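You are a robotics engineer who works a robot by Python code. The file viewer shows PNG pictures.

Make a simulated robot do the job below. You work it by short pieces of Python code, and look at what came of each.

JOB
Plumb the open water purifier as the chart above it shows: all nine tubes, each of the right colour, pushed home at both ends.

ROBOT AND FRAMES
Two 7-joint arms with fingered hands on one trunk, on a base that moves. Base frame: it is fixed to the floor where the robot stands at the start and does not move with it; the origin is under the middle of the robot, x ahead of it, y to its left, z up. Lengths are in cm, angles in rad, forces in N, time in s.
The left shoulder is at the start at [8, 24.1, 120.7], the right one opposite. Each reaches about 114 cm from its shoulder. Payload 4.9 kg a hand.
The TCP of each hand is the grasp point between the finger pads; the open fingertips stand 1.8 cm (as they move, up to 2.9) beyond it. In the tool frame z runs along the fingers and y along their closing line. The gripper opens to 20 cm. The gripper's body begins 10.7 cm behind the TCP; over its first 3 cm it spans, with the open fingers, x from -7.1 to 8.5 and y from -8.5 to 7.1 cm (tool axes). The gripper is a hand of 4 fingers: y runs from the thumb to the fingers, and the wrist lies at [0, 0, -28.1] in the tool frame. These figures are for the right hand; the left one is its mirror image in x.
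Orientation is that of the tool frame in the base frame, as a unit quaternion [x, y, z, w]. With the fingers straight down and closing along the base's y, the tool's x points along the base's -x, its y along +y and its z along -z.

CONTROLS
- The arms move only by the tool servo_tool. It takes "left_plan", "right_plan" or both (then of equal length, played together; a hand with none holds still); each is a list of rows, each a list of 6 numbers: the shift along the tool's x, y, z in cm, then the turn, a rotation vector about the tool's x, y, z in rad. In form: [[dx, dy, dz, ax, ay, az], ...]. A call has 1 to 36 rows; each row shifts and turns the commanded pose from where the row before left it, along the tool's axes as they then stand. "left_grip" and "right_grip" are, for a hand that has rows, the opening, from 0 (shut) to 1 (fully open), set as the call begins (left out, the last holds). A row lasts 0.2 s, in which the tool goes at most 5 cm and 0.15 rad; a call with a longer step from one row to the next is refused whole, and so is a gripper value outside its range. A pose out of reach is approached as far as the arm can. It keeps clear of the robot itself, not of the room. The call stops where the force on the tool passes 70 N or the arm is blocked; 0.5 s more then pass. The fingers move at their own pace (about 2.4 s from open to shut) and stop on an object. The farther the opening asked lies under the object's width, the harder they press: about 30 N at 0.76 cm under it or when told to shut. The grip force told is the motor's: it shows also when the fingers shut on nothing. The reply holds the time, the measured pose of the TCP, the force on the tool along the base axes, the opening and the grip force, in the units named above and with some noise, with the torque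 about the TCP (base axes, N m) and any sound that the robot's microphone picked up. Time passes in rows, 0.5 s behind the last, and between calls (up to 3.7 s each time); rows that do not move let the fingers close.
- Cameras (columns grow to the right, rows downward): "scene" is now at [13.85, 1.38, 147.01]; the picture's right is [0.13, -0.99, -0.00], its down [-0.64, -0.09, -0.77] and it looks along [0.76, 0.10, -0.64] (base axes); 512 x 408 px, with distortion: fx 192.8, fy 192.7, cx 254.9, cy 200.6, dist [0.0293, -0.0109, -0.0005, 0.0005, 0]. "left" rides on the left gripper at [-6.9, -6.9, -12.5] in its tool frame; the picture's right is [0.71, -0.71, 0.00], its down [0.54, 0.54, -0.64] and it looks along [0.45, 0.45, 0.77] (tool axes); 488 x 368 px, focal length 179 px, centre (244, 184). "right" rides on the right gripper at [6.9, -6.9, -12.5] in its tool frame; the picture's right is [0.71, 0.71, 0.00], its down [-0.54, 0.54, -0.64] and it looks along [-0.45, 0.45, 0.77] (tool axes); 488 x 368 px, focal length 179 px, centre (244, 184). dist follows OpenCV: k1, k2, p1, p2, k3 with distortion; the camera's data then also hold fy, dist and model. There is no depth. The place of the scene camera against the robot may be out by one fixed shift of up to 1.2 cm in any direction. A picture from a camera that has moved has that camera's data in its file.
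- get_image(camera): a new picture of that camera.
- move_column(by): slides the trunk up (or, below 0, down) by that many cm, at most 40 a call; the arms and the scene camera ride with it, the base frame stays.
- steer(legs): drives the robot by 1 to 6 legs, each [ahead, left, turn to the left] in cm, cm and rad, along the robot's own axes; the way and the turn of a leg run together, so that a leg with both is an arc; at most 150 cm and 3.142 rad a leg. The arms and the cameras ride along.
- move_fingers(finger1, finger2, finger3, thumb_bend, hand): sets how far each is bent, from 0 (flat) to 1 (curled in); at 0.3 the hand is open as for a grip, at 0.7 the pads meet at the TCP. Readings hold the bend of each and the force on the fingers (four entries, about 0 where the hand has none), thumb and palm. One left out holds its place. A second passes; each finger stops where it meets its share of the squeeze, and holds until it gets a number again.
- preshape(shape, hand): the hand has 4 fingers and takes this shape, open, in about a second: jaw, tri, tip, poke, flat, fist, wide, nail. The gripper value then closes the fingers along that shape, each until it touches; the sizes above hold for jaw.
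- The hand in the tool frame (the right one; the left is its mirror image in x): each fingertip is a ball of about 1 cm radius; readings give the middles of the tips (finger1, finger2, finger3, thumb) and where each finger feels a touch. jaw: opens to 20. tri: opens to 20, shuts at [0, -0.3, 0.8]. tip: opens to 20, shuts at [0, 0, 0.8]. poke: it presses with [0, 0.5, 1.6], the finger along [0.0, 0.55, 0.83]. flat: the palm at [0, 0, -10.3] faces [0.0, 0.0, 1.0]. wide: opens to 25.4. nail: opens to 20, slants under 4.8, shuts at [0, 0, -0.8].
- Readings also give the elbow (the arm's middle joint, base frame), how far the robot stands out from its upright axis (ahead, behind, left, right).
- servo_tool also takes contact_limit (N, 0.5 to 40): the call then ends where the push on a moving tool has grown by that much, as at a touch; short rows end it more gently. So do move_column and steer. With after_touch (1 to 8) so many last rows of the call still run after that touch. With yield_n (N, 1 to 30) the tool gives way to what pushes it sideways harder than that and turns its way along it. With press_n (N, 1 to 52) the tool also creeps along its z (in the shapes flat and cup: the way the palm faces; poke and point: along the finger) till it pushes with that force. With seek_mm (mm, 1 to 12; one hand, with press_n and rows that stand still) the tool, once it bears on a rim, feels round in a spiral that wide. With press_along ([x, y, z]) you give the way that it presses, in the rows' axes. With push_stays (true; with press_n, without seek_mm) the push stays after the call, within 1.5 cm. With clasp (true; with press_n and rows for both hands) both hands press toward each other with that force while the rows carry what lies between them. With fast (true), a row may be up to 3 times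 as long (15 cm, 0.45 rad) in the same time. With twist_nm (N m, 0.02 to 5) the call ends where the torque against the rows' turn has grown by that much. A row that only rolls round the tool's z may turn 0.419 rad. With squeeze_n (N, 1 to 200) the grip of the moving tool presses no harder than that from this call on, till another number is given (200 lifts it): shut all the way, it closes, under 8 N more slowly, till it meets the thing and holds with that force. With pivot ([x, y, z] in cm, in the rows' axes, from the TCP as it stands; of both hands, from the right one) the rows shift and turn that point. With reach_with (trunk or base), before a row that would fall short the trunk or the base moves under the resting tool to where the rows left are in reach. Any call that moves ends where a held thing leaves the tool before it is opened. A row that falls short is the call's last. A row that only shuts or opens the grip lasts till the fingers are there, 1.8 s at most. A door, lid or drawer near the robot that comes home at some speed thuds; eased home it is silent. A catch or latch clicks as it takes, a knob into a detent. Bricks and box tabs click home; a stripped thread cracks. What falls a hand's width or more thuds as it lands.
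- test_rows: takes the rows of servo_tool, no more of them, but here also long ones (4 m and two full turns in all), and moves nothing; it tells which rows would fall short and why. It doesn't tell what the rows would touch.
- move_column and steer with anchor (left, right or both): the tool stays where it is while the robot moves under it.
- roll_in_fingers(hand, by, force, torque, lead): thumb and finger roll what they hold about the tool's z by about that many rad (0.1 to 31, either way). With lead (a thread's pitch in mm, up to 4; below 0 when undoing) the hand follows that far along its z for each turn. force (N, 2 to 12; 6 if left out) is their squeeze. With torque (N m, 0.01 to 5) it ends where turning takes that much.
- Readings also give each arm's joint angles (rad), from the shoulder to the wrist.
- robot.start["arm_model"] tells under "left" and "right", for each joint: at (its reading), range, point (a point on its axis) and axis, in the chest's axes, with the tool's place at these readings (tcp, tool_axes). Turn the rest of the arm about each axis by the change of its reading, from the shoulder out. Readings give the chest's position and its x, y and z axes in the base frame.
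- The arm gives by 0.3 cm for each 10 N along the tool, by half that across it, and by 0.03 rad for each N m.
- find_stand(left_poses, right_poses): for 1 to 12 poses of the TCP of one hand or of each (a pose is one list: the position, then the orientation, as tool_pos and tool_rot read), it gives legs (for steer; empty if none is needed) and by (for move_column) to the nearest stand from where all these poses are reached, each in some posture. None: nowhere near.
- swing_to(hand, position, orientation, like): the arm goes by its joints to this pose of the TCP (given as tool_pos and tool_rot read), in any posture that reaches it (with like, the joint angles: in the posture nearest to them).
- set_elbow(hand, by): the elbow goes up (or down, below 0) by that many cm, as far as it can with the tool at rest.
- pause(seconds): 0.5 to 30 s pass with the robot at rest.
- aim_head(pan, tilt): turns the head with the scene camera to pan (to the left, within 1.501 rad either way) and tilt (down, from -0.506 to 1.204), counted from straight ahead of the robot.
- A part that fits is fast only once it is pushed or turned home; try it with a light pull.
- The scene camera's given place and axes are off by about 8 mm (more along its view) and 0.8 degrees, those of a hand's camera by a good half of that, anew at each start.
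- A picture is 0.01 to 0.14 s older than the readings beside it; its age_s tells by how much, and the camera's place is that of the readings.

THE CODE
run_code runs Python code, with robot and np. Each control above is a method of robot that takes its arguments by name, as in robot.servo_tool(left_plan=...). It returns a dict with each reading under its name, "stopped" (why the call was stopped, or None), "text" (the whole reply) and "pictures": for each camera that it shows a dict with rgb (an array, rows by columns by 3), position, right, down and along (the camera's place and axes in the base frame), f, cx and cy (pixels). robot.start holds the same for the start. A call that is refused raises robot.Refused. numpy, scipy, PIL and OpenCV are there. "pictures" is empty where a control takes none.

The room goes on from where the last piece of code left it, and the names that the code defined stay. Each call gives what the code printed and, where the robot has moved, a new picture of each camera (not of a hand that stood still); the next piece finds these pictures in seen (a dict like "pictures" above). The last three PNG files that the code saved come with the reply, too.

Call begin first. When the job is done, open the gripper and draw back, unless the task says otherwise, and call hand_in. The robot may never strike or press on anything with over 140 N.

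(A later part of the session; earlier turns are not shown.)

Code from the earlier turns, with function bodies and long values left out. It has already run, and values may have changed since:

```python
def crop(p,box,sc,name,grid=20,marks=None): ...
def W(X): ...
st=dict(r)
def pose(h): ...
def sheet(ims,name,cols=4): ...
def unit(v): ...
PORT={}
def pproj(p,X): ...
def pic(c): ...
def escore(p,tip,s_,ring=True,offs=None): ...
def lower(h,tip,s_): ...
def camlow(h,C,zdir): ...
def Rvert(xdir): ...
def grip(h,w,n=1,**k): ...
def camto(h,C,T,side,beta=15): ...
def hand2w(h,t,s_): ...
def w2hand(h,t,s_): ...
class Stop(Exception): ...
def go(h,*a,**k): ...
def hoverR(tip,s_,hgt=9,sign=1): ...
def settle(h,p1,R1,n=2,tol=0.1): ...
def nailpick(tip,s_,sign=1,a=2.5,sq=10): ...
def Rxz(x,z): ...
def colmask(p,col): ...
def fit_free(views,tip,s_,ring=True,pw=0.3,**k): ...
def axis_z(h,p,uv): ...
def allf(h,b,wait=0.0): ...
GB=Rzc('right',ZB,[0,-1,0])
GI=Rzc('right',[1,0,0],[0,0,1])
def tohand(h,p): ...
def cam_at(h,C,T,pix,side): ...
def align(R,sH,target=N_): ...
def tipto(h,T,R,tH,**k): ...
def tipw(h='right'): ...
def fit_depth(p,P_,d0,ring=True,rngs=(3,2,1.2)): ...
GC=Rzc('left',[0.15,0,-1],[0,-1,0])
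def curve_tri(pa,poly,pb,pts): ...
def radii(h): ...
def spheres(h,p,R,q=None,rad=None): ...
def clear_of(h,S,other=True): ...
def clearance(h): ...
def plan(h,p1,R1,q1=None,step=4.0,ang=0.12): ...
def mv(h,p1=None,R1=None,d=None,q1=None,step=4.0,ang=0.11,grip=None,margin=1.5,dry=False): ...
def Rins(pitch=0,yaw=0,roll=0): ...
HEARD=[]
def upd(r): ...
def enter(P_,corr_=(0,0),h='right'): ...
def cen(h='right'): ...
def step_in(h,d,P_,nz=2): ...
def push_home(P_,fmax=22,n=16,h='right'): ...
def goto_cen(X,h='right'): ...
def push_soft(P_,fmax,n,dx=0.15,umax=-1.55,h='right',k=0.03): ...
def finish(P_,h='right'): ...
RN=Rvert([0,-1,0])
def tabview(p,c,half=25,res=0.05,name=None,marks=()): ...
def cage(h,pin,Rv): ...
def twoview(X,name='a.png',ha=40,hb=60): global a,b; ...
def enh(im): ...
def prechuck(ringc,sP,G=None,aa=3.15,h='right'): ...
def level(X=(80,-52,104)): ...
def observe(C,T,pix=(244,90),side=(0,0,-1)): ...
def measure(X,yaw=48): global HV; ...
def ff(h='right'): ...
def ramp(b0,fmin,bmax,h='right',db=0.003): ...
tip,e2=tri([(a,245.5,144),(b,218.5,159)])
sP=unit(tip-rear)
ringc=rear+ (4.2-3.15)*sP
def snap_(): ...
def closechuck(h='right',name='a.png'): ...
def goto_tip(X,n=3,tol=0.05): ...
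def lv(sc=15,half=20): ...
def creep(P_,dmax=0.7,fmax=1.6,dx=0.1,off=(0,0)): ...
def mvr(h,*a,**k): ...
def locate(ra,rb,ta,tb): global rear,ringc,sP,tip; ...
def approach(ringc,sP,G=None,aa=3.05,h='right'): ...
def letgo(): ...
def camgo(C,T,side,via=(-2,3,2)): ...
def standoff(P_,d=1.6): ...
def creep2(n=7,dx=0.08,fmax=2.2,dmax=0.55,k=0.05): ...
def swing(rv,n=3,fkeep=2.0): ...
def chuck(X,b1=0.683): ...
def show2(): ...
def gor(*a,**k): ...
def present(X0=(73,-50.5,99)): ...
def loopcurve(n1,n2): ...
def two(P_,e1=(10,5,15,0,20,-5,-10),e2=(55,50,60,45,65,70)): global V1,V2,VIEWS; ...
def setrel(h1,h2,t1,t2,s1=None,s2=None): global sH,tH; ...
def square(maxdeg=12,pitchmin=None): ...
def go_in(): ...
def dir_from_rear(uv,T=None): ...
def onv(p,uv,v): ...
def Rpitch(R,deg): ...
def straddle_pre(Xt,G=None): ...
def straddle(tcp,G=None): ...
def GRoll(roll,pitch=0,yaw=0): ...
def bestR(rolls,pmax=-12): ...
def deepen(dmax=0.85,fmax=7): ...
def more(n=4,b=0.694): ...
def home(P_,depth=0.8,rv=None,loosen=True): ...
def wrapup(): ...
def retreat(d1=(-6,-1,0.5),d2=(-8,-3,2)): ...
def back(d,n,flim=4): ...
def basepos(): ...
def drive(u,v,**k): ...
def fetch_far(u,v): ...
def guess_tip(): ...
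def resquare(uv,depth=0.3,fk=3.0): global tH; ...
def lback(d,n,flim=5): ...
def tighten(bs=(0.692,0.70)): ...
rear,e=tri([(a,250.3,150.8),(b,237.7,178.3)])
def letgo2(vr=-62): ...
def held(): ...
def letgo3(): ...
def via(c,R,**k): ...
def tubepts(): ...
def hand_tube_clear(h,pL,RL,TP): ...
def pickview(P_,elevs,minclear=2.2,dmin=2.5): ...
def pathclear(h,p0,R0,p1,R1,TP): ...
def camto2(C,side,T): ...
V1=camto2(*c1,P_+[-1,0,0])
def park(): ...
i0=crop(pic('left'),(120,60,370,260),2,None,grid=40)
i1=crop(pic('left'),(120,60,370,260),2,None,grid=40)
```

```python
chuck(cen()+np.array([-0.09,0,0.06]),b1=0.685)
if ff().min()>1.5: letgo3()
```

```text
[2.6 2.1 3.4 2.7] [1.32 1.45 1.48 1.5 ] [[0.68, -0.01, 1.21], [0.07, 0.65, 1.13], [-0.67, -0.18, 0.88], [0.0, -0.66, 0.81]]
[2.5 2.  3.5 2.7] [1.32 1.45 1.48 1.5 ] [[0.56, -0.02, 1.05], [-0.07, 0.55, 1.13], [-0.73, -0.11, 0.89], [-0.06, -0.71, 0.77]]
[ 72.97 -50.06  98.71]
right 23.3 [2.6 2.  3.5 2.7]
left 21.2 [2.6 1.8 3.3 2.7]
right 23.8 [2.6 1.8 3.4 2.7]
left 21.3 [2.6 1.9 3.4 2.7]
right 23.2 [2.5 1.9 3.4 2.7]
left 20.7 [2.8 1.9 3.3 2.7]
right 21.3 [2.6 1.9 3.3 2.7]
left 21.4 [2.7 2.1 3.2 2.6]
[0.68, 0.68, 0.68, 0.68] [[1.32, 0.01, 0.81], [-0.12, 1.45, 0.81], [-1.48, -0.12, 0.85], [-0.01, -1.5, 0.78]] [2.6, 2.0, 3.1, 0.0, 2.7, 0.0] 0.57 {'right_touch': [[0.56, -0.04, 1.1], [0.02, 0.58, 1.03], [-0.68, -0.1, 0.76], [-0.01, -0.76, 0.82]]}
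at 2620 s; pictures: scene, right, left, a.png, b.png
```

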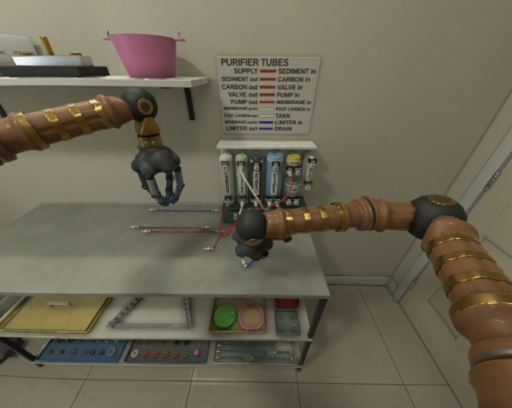

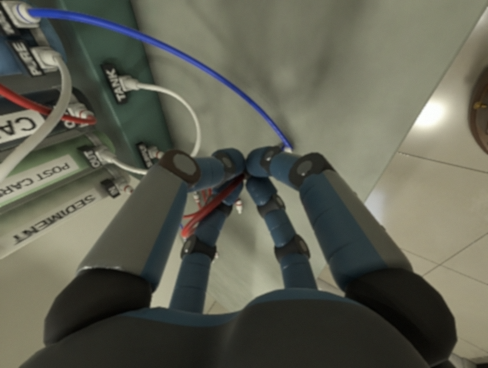

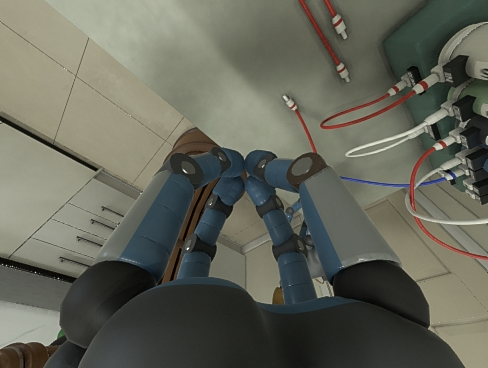

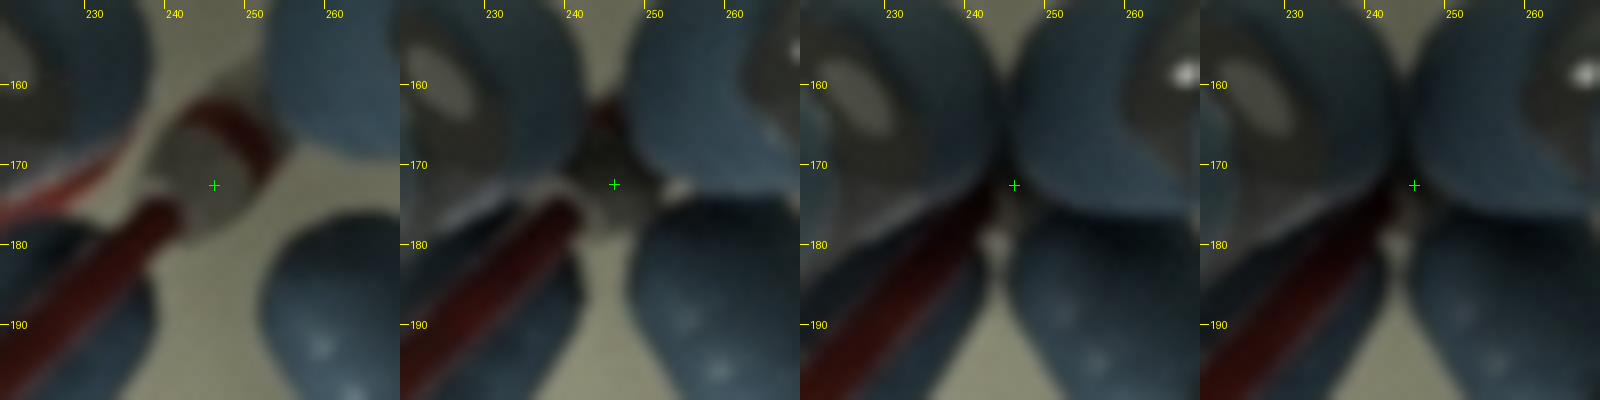

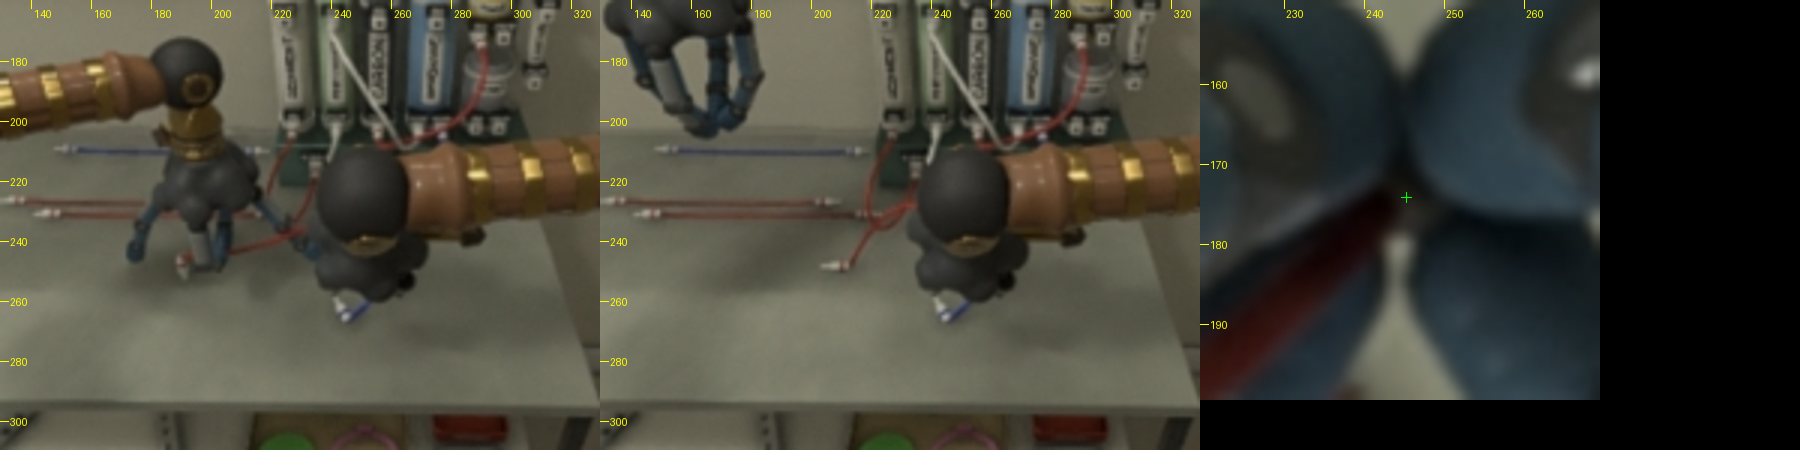

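```python
ims=[via((71,-54,108),GB)]; via((72,-56,119),GB)
ims.append(via((74,-76,119),GRoll(40,25,0)))
ims.append(via((83,-78,113),GRoll(-10,10,18)))
P_=np.array(PORT['v_out']); tH=np.array([1.2,1.0,4.15]); sH=unit(tH-np.array([0,0,.85])); GA_=bestR([-20])[0]
ims.append(via(P_+[-2.2,0,0]-GA_@(tH-np.array([0,0,.85])),GA_,margin=0.3)); print(tipw()-P_)
sheet(ims,'b.png',4)
mvr('left',[76,-42,124],RN,step=3)
two(P_,e1=(40,45,35,50,30),e2=(90,95,85,100,80))
```

```text
[ 70.96 -53.91 108.14] [ 0.14 -0.01 -0.46] [2.8 1.8 3.1 2.7] [1.32 1.45 1.48 1.5 ]
[ 72.13 -56.   118.91] [ 0.14 -0.15 -0.03] [2.7 2.  3.1 2.6] [1.32 1.45 1.48 1.5 ]
[ 73.78 -76.15 118.93] [0.35 0.09 0.03] [2.7 1.9 2.9 2.6] [1.32 1.45 1.48 1.5 ]
[ 83.09 -77.95 113.12] [-0.04 -0.02 -0.37] [2.7 1.9 3.  2.5] [1.32 1.45 1.48 1.5 ]
-20 11.4 [ 0.9   0.38 -0.2 ] [ 1. -0.  0.]
[ 91.91 -74.81 110.29] [ 0.03 -0.22 -0.31] [2.6 1.9 3.  2.5] [1.32 1.45 1.48 1.5 ]
[-2.19 -0.07  0.02]
view (45, 20, 26, 0, np.float64(2.5)) [ 93.26 -71.94 122.75]
Traceback (most recent call last):
  File "code281", line 8, in <module>
    two(P_,e1=(40,45,35,50,30),e2=(90,95,85,100,80))
    ~~~^^^^^^^^^^^^^^^^^^^^^^^^^^^^^^^^^^^^^^^^^^^^^
  File "code179", line 42, in two
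    c1=pickview(P_,e1); V1=camto2(*c1,P_+[-1,0,0]); c2=pickview(P_,e2); V2=camto2(*c2,P_+[-1,0,0]); VIEWS=(c1,c2); show2()
                                                       ~~~~~~~~^^^^^^^
  File "code269", line 30, in pickview
    raise Stop('no view')
Stop: no view
at 2646 s; pictures: scene, right, left, b.png
```

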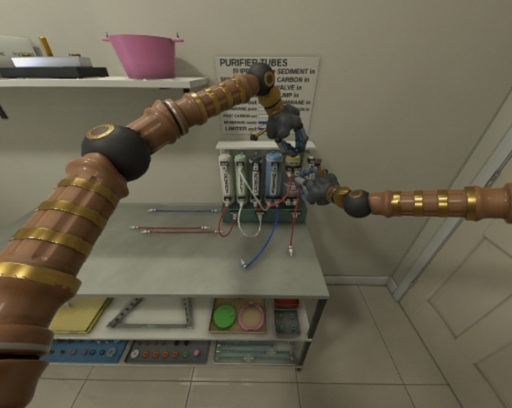

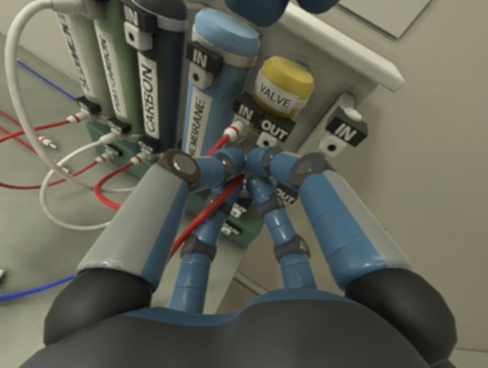

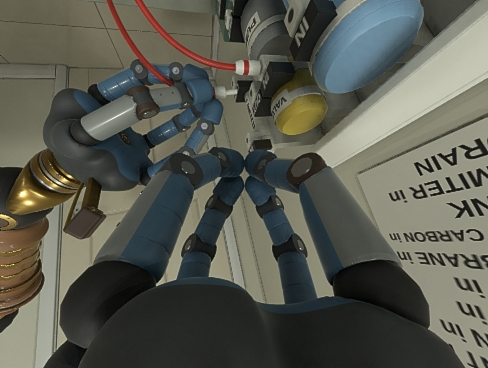

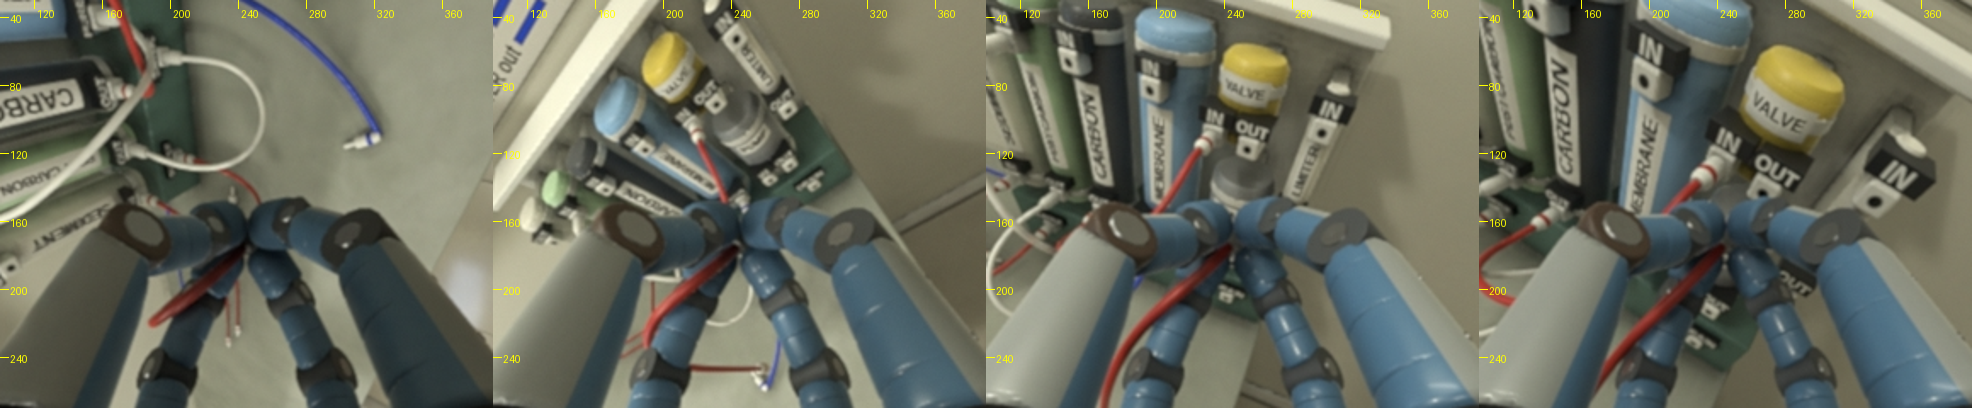

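```python
V45=V1
try:
    c2=pickview(P_,(75,72,68,65)); V2=camto2(*c2,P_+[-1,0,0])
except Stop as e: print(e); V2=V45; c2=None
try:
    c1=pickview(P_,(22,25,28,18,30)); V1=camto2(*c1,P_+[-1,0,0])
except Stop as e: print(e)
VIEWS=(c1,c2); show2()
```

```text
view (68, 24, 26, 0, np.float64(3.3)) [ 92.52 -77.18 122.54]
view (28, 24, 26, 0, np.float64(1.7)) [ 92.52 -68.7  121.23]
[0.68, 0.68, 0.68, 0.68] [[1.32, 0.01, 0.81], [-0.12, 1.45, 0.81], [-1.48, -0.12, 0.85], [-0.01, -1.5, 0.78]] [2.5, 1.9, 2.9, 0.0, 2.5, 0.1] 0.56 {'right_touch': [[0.63, -0.1, 1.14], [0.02, 0.57, 1.01], [-0.65, -0.1, 0.83], [0.03, -0.68, 0.86]]}
at 2652 s; pictures: scene, left, a.png
```

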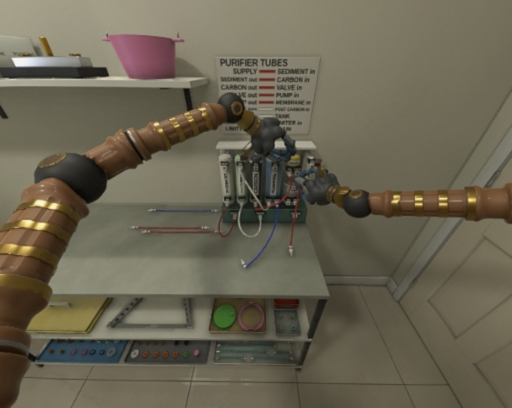

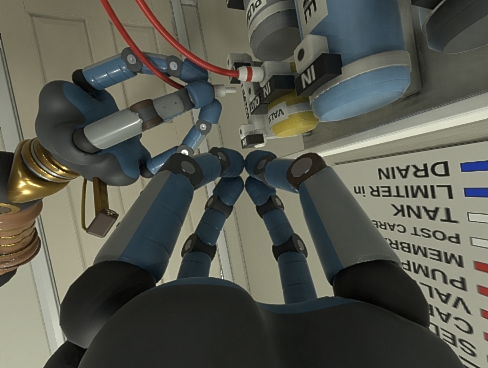

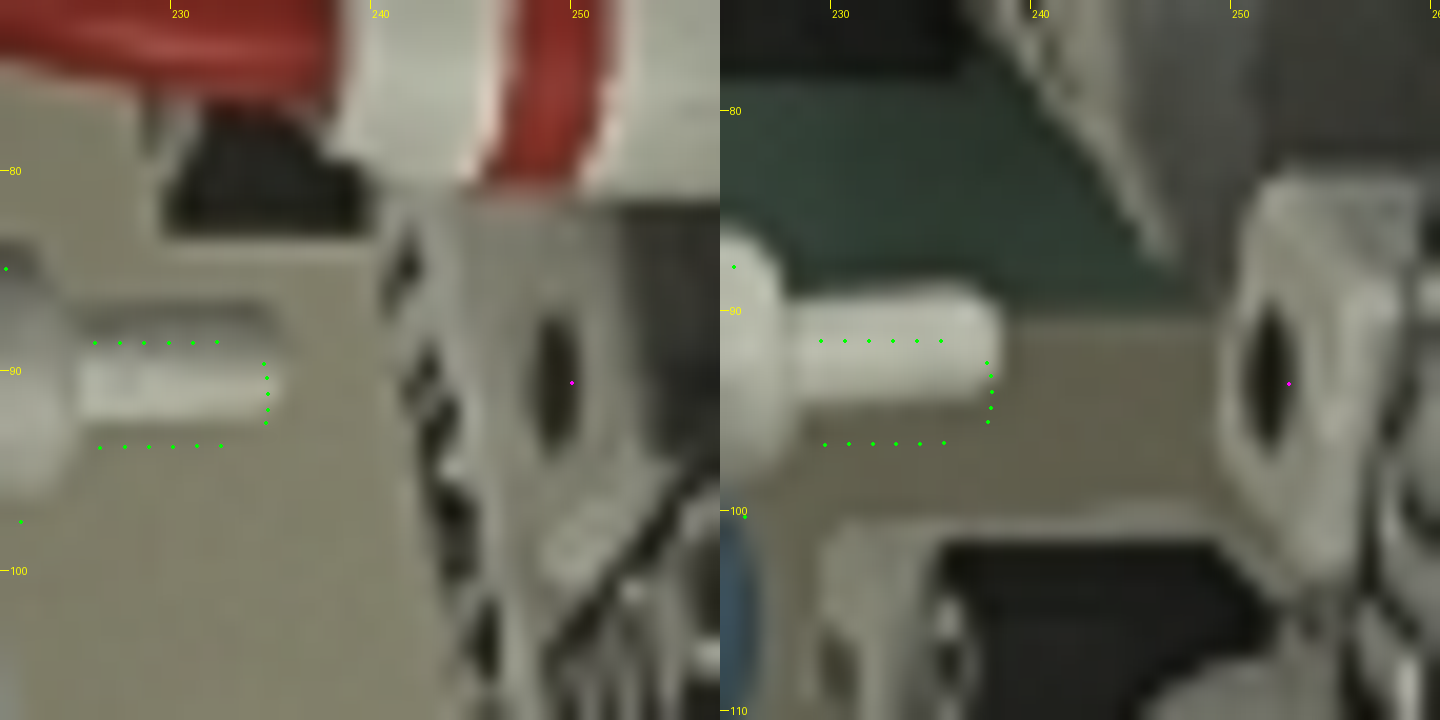

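```python
setrel((249.3,90.9),(252.0,93.4),(234.6,89.6),(237.6,91.4),(224.2,89.75),(227.0,92.1))
square(); go_in()
```

```text
hole [-0.16  0.06  0.06] [array([-0.1, -0. ]), array([ 0.1, -0. ])] tip-hole [-2.05  0.22 -0.06] [array([0.2, 0. ]), array([-0.2,  0. ])] model [-2.19 -0.03  0.04]
dir [1.   0.07 0.03] [array([-0.1, -0. ]), array([ 0.1, -0. ])] by centre [ 1.    0.07 -0.03]
[1.08 0.85 4.39] [0.31 0.21 0.93] [1.   0.07 0.  ]
tip [-0.37  0.16 -0.05]
[-0.26  0.11 -0.06] [ 0.5   0.29 -0.16] [2.6 1.9 3.  2.6]
[-0.12  0.09 -0.24] [ 0.05 -0.05  0.15] [2.6 2.  2.9 2.5]
[-0.12  0.09 -0.24] [ 0.1  -0.38 -0.14] [2.7 1.9 2.9 2.6]
[ 0.   -0.   -0.06] [ 0.04 -0.06  0.25] [2.6 1.9 2.9 2.5]
[ 0.02 -0.   -0.08] [-1.54  0.49 -0.1 ] [2.6 2.1 3.2 2.8]
[ 0.04 -0.02 -0.11] [-2.93 -0.11 -0.32] [2.9 2.2 3.6 3.2]
at 2661 s; pictures: scene, right, a.png
```

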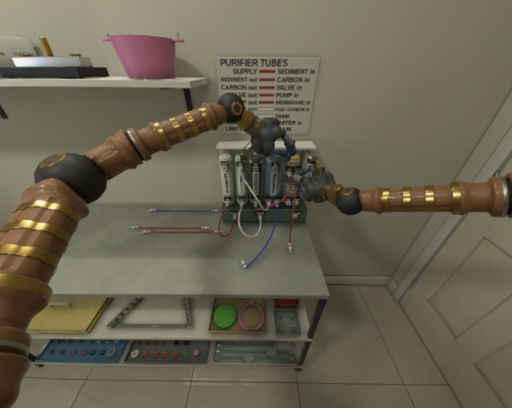

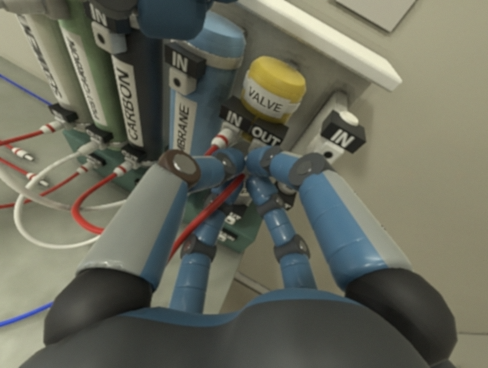

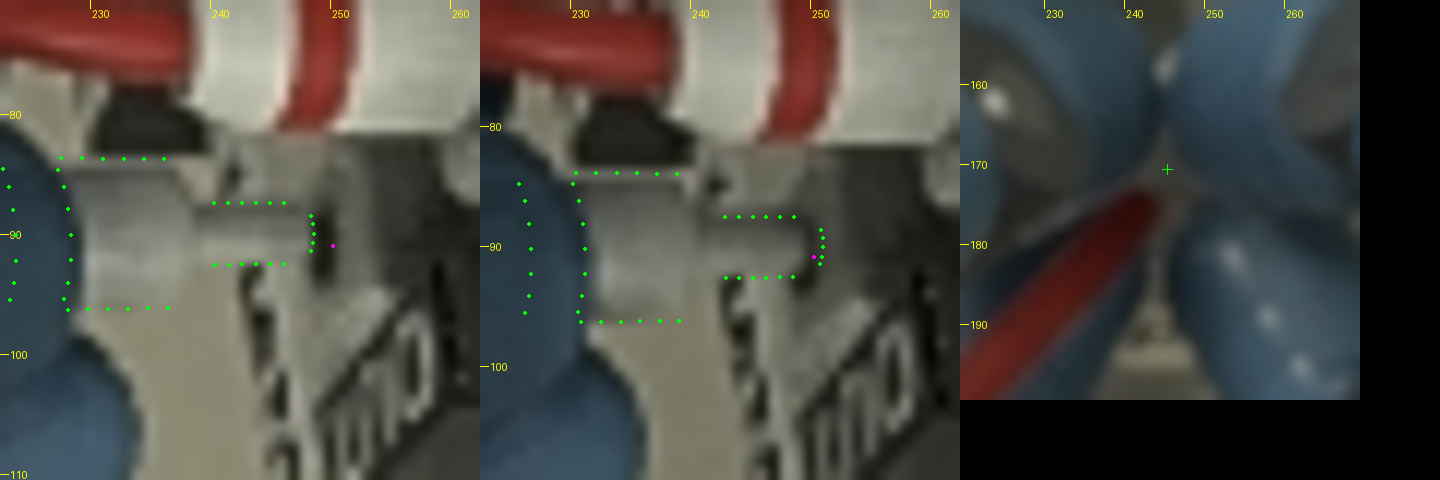

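```python
step_in('right',[-0.35,-0.04,0.16],P_,3); upd(robot.pause(seconds=0.5)); print(tipw()-P_)
V1=pic('left'); V2=camto2(*c2,P_+[-1,0,0]); show2()
```

```text
[-3.91 -0.09  0.3 ] [-0.06  0.16 -0.15] [2.9, 2.0, 3.2, 2.8]
[-0.13 -0.1   0.18]
[0.68, 0.68, 0.68, 0.68] [[1.32, 0.01, 0.81], [-0.12, 1.45, 0.81], [-1.48, -0.12, 0.85], [-0.01, -1.5, 0.78]] [2.8, 2.0, 3.3, 0.1, 2.8, 0.0] 0.55 {'right_touch': [[0.62, 0.06, 1.13], [0.05, 0.6, 1.05], [-0.66, -0.04, 0.81], [0.03, -0.7, 0.75]]}
at 2665 s; pictures: scene, left, a.png
```

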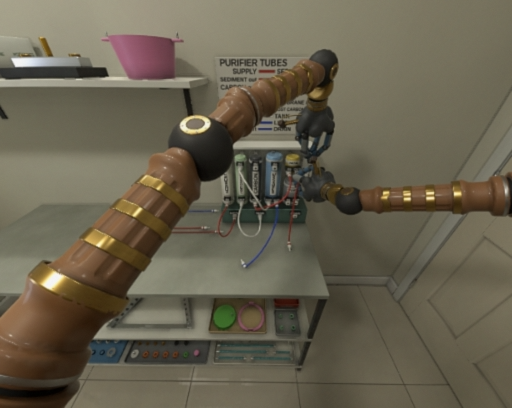

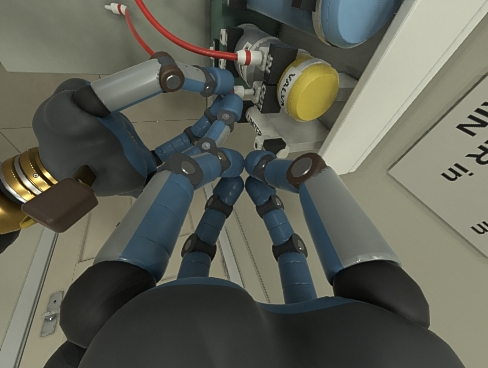

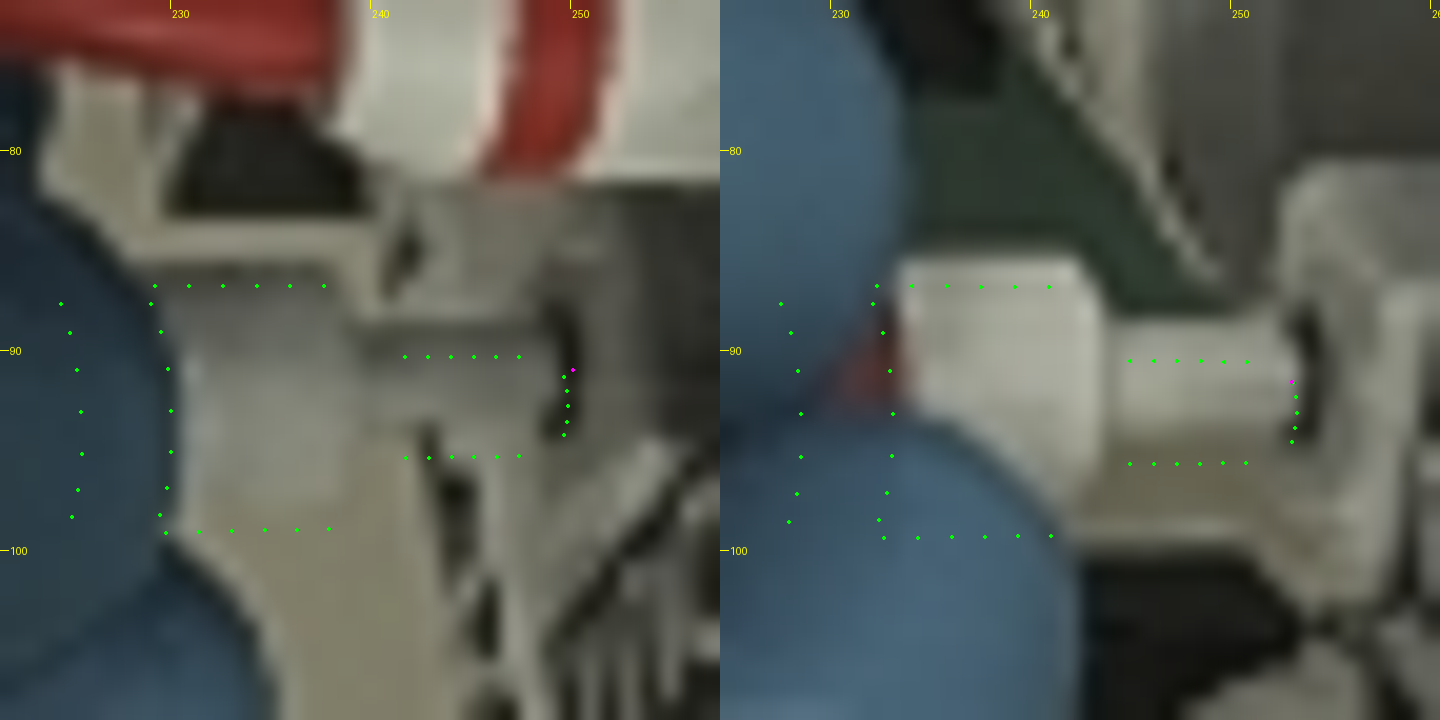

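```python
p,R=pose('right'); tH=R.T@(P_+[-0.15,0,0]-p)
d,F=creep2(10,dx=0.09,fmax=1.7,dmax=0.5); sheet([lv(sc=12),snap_()],'a.png',2)
```

```text
[-0.1  -0.02  0.05] [-0.18 -0.02 -0.06] [2.9 2.  3.1 2.8]
[-0.01 -0.06 -0.13] [ 0.34 -0.06 -0.01] [2.7 2.  3.3 2.8]
[-0.   -0.07 -0.13] [ 0.53 -0.04 -0.25] [2.7 2.  3.2 2.8]
[ 0.2   0.05 -0.02] [ 0.15 -0.11 -0.32] [2.6 1.9 3.1 2.9]
[ 0.15 -0.01 -0.03] [-0.09 -0.05 -0.22] [2.3 2.  3.4 2.8]
[ 0.31 -0.06  0.  ] [-0.29  0.1  -0.43] [2.6 1.9 3.3 3. ]
[ 0.22  0.08 -0.19] [-0.5  -0.07  0.11] [2.9 1.9 3.2 2.8]
[ 0.33  0.03 -0.12] [-2.07 -0.47  0.21] [3.  2.  3.5 3.2]
at 2672 s; pictures: scene, right, a.png
```

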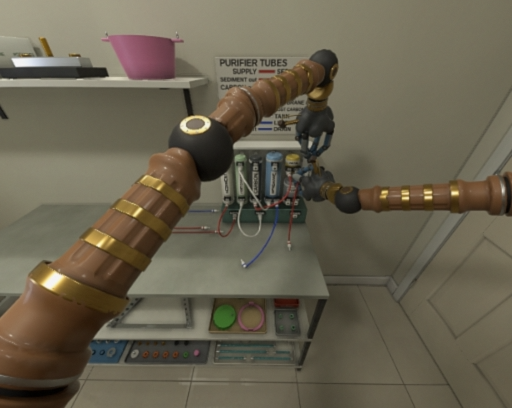

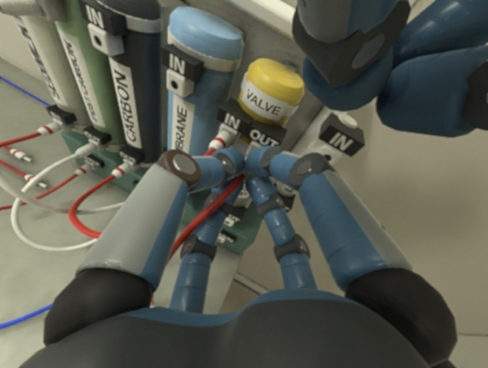

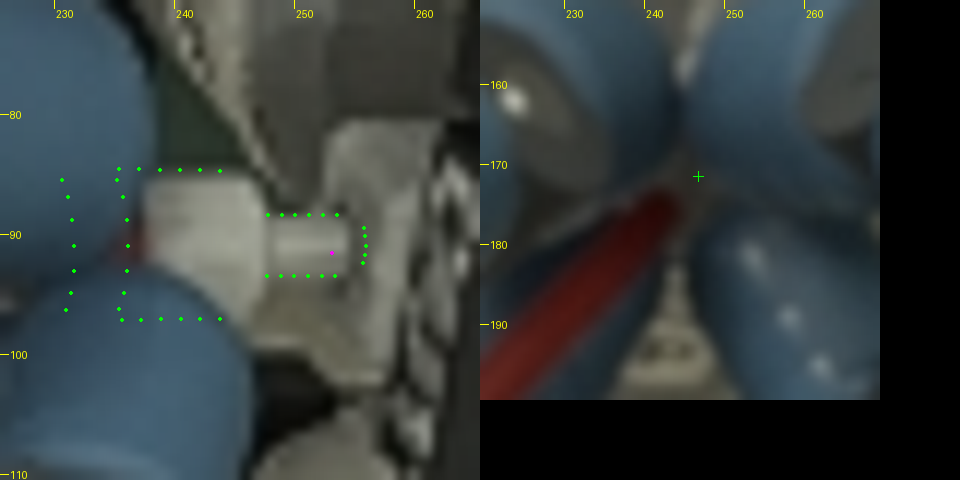

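```python
d,F=creep2(2,dx=0.09,fmax=3.2,dmax=0.6)
ims=tighten()
if ff().min()>3:
    d,F=creep2(8,dx=0.12,fmax=9,dmax=9,k=0.04); print(HEARD,cen()-P_); ims.append(lv(sc=10))
sheet(ims,'a.png',4)
```

```text
[0.35 0.01 0.  ] [-2.9   0.18 -0.29] [2.8 2.  3.6 3.2]
[ 0.36 -0.1  -0.06] [-4.2   0.15  0.33] [3.  2.1 3.7 3.5]
0.692 [7.2 5.  5.4 3.7] [1.37 1.25 1.39 1.38] [-2.41 -0.74 -1.52] [ 0.5  -0.02 -0.26]
0.7 [1.9 5.1 5.2 2.8] [1.32 1.19 1.27 1.53] [-5.09  0.9  -1.24] [ 0.38 -0.09 -0.06]
at 2679 s; pictures: scene, a.png
```

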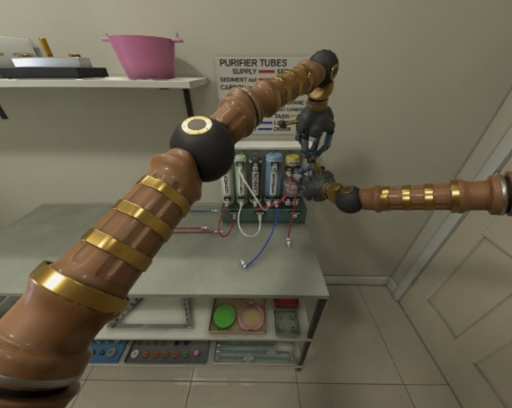

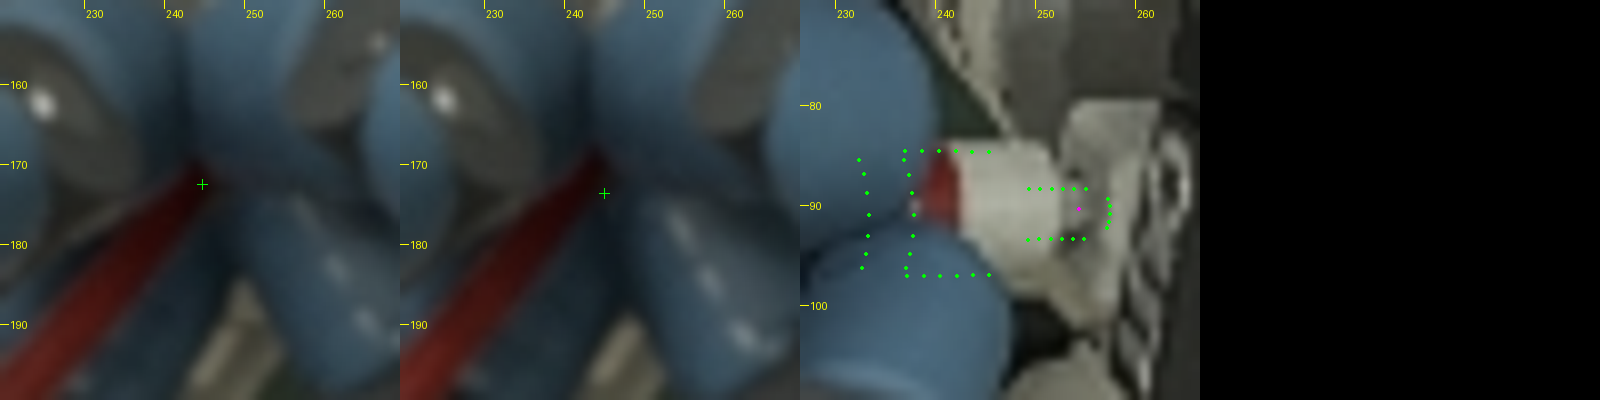

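```python
F=push_soft(P_,20,12,dx=0.15,umax=-2.1); print(HEARD)
sheet([lv(sc=12),snap_()],'a.png',2)
if HEARD: print(wrapup())
```

```text
[-3.48 -0.19  0.11] [-8.74 -0.92 -0.6 ] [7.6, 5.6, 2.8, 4.6]
[-3.36 -0.17  0.18] [-10.22  -0.37  -1.52] [10.7, 11.2, 5.9, 4.9]
heard snap
[-3.12 -0.03  0.08] [-9.63 -0.31 -0.07] [8.4, 11.8, 3.2, 6.6]
['snap']
[-3.01 -0.19  0.15] [-8.87 -1.35 -0.69] [5.3, 11.0, 3.0, 7.9]
[-3.01 -0.15  0.17] [-9.91 -1.53 -1.28] [11.7, 6.4, 3.9, 8.1]
[-2.98 -0.1   0.21] [-13.58  -1.57  -2.43] [8.8, 7.2, 5.0, 9.3]
[-3.06  0.01  0.29] [-7.67 -0.87 -0.39] [5.4, 5.8, 4.4, 4.3]
[-3.09  0.04  0.29] [0.01 1.85 0.51] [4.2, 4.3, 3.3, 3.5]
[-3.09 -0.09  0.23] [1.52 2.5  0.52] [4.0, 3.8, 3.1, 3.7]
[-3.27 -0.08  0.14] [ 1.48 -0.27 -0.25] [4.4, 2.6, 0.1, 0.1]
[-3.28 -0.2   0.11] [ 2.61 -0.01  0.21] [1.5, 2.3, 0.1, 0.1]
[-3.52 -0.07  0.22] [2.93 0.09 0.45] [0.0, 0.1, 0.1, 0.0]
[-3.44 -0.2   0.24] [ 3.38  0.11 -0.27] [0.0, 1.5, 0.0, 0.1]
pull 3.3767967536959396 moved -0.4617037352190607
held True
fit (np.float64(22.73583669440691), np.float64(1.5000000000000007))
True
at 2699 s; pictures: scene, right, a.png, b.png
```

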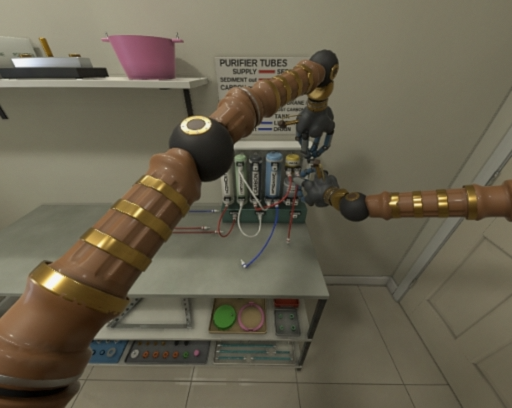

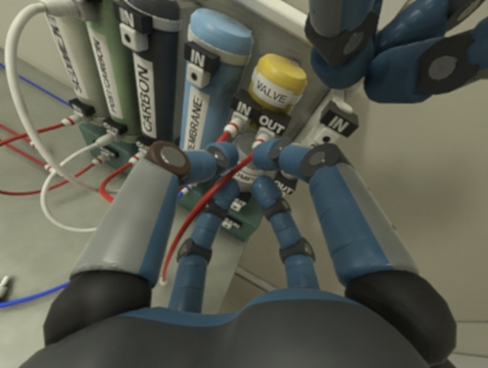

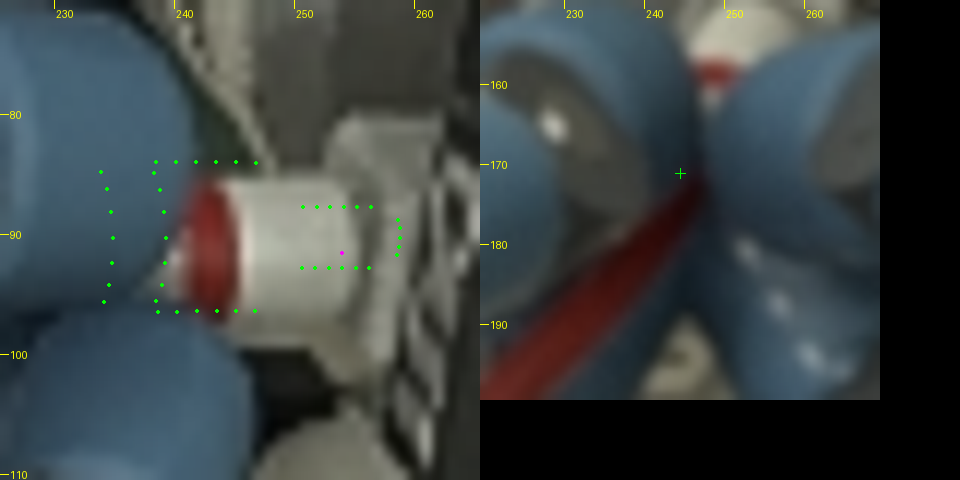

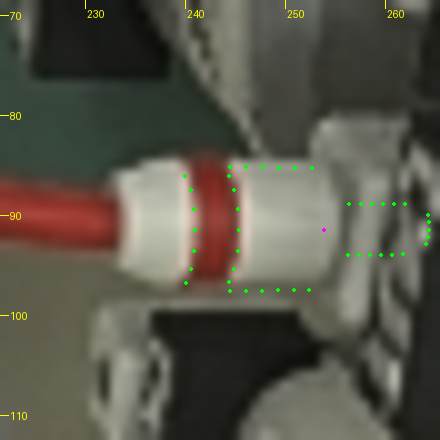

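```python
lback([-4,8,5],2)
grip('right',4.5,3); back([-5,-3,0.5],5); back([-6,-4,1],4)
pl=pic('left')
mvr('right',[73,-84,106],GI); mvr('right',[66,-86,100],GB); mvr('right',[62,-92,97],GB)
mvr('left',[76,-62,122],RN,step=3)
tcp=straddle_pre([89.3,-74.75,104.0]); pn=pic('left')
crop(pl,(100,0,300,150),5,'b.png',grid=10,marks=pproj(pl,np.array([89.3,-74.75,104.0])))
```

```text
[ 90.48 -73.57 124.7 ] [-0.25  0.24  0.2 ]
[ 88.57 -69.48 127.33] [-0.19  0.27 -0.04]
Traceback (most recent call last):
  File "code288", line 4, in <module>
    mvr('right',[73,-84,106],GI); mvr('right',[66,-86,100],GB); mvr('right',[62,-92,97],GB)
                                  ~~~^^^^^^^^^^^^^^^^^^^^^^^^^
  File "code135", line 4, in mvr
    try: return mv(h,*a,**k)
                ~~^^^^^^^^^^
  File "code86", line 54, in mv
    if bad or short: raise Stop(f'{h} plan refused: {bad} {short} q={q}')
                     ^^^^^^^^^^^^^^^^^^^^^^^^^^^^^^^^^^^^^^^^^^^^^^^^^^^^
Stop: right plan refused: {} right hand would fall short: row 5, 6, 7 (row 5: joint 4 at its end (1 is at the shoulder); short by 0.3 cm and 0.035 rad; another posture of the arm reaches the last pose; with reach_with the robot looks for a place from which the rows are in reach) q=[ 1.27  1.38 -1.4   2.42  1.06 -1.56 -1.28]
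at 2718 s; pictures: scene, right, left
```

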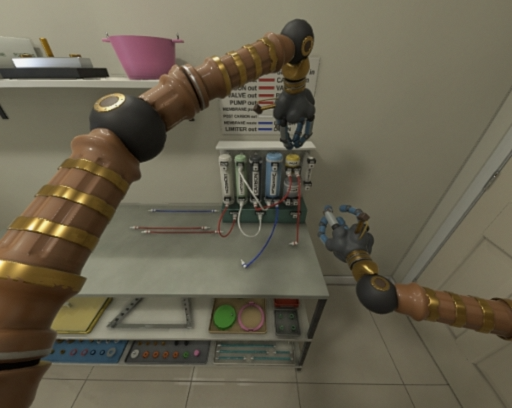

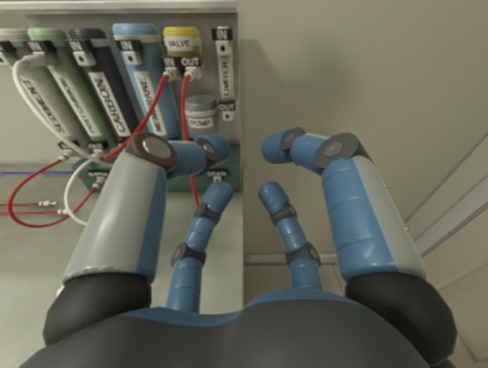

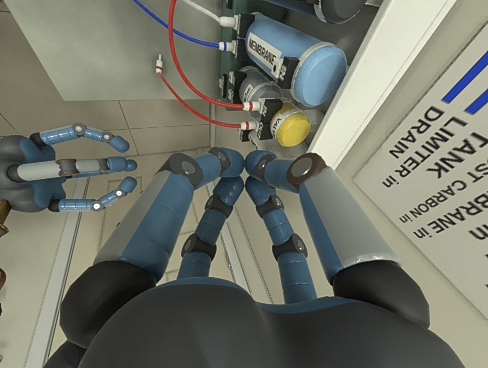

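```python
pl=pic('left'); pr=pic('right')
sheet([crop(pl,(140,40,280,150),6,None,grid=10,marks=pproj(pl,np.array([89.3,-74.75,104.0]))),crop(pr,(140,50,240,160),6,None,grid=10,marks=pproj(pr,np.array([89.3,-74.75,104.0])))],'a.png',2)
mvr('right',[76,-86,100],GB); mvr('right',[68,-94,96],GB); print(st['right_joint angles'])
```

```text
[1.354, 0.995, -1.26, 2.33, 0.892, -1.723, -1.712]
at 2724 s; pictures: scene, right, a.png
```

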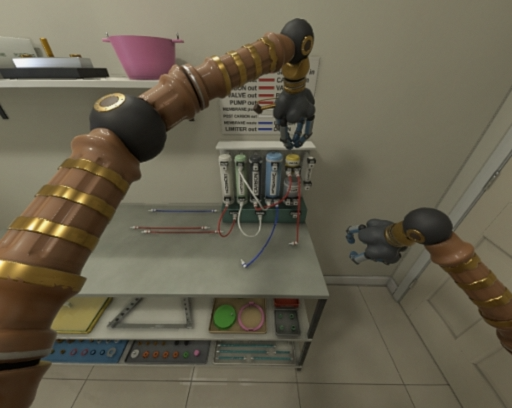

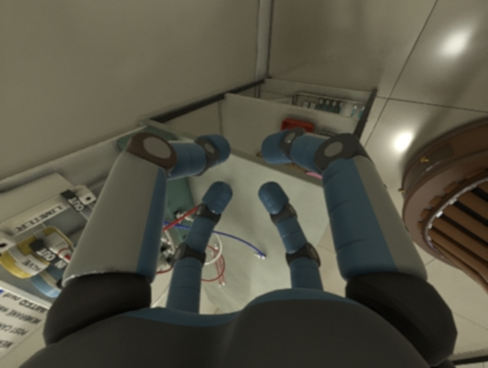

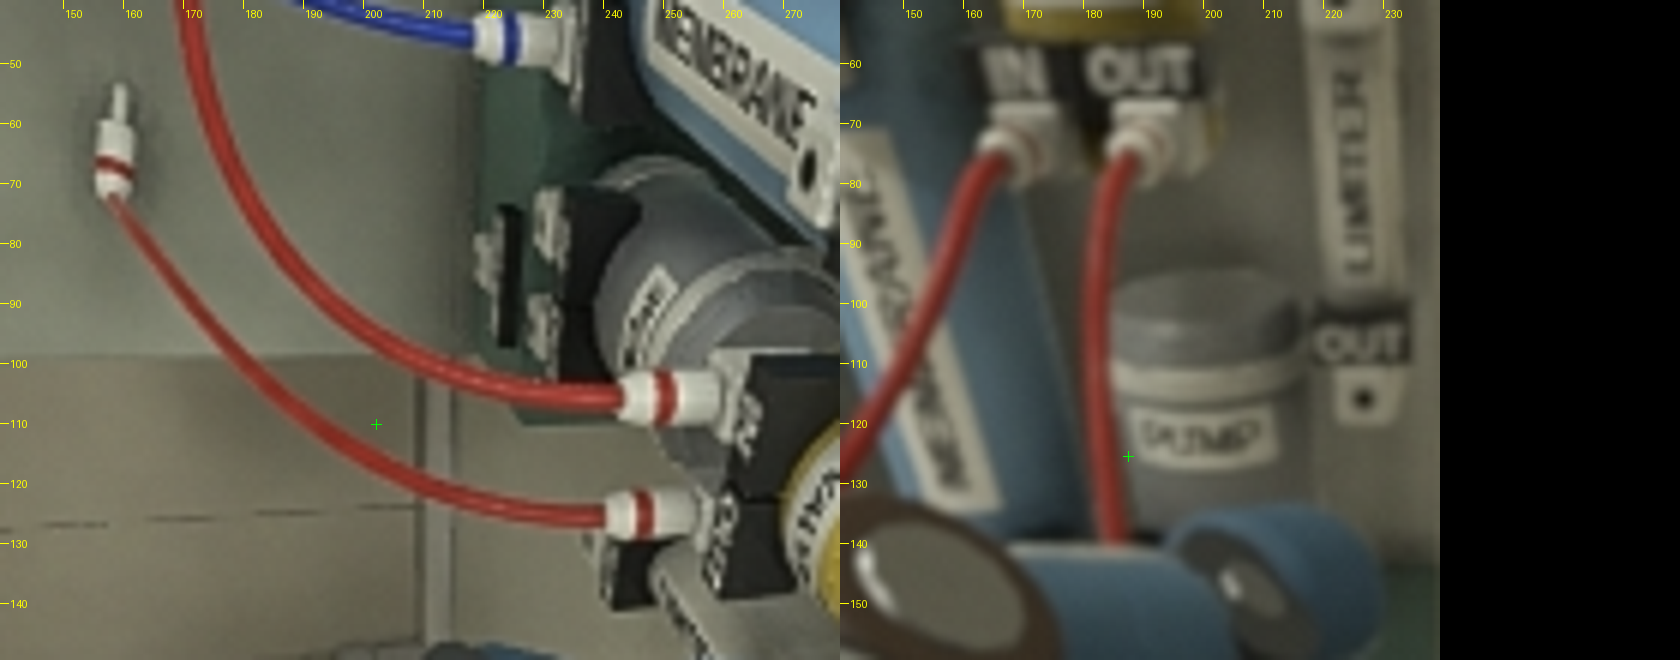

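```python
poly=[(240,125.5),(228,125),(216,123),(205,118.5),(195,112),(185,104),(175,94)]
CC=curve_tri(pl,poly,pr,[(183,90),(182.3,105),(182.8,118),(183.8,130)]); print(CC)
Xt=CC[2]
mvr('left',[76,-66,122],RN,step=3)
tcp=straddle_pre(Xt)
```

```text
[[ 90.98 -74.7  108.92]
 [ 89.18 -74.66 107.25]
 [ 88.26 -74.62 105.64]
 [ 87.48 -74.61 104.04]]
at 2736 s; pictures: scene, left, a.png
```

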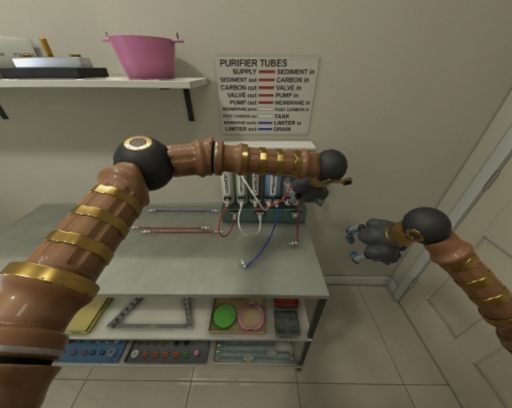

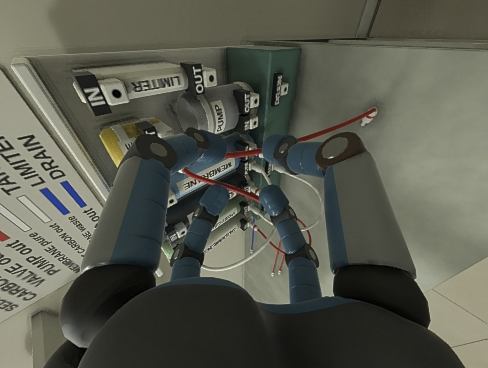

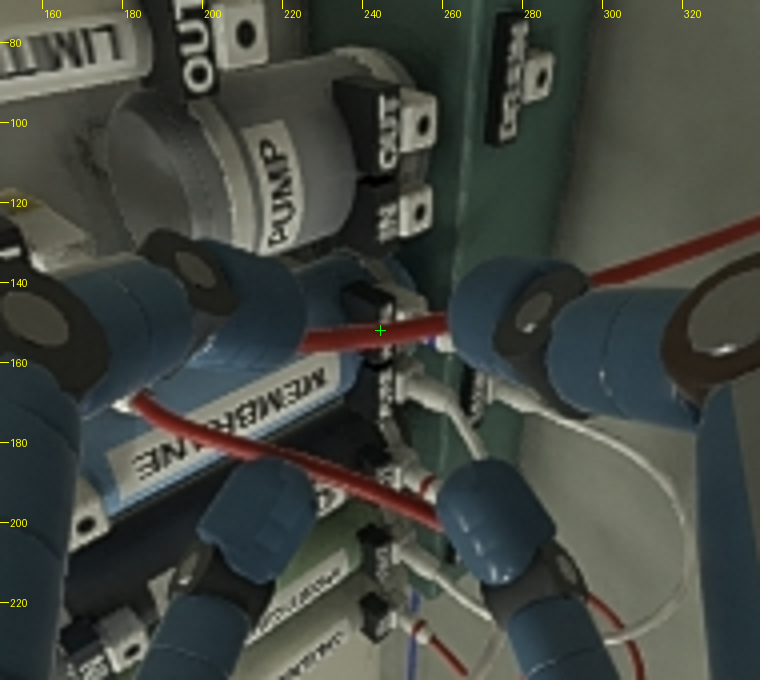

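```python
i0=straddle(tcp)
def lf(): upd(robot.pause(seconds=0.5)); F=W(st['left_mean force']); print('left',pose('left')[0],F); return F
mvr('left',[85.5,-75,107],Rpitch(GC,-25),step=1); lf()
mvr('left',[82,-75,109],GC,step=1); F=lf()
if F[0]>1.5: mvr('left',d=[1,0,0],step=0.5); lf()
sheet([i0,crop(pic('left'),(150,70,340,240),3,None,grid=20)],'b.png',2)
mvr('right',[66,-84,95],GB,grip=12); mvr('right',[67,-77,93.5],GB); upd(robot.pause(seconds=1.5))
twoview([75,-75,92],ha=25,hb=35)
```

```text
[0.68, 0.69, 0.68, 0.69] [[-1.25, -0.05, 0.93], [0.05, 1.28, 0.83], [1.33, 0.03, 0.91], [0.01, -1.31, 0.91]] [0.0, 0.0, 0.0, 0.0, 0.0, 0.1] 0.32 {}
left [ 85.41 -74.96 106.91] [2.17 0.01 0.53]
left [ 82.11 -75.19 109.28] [ 2.88 -0.31  0.11]
left [ 83.13 -75.1  109.13] [ 0.1  -0.48 -0.46]
at 2754 s; pictures: scene, right, left, b.png, a.png
```

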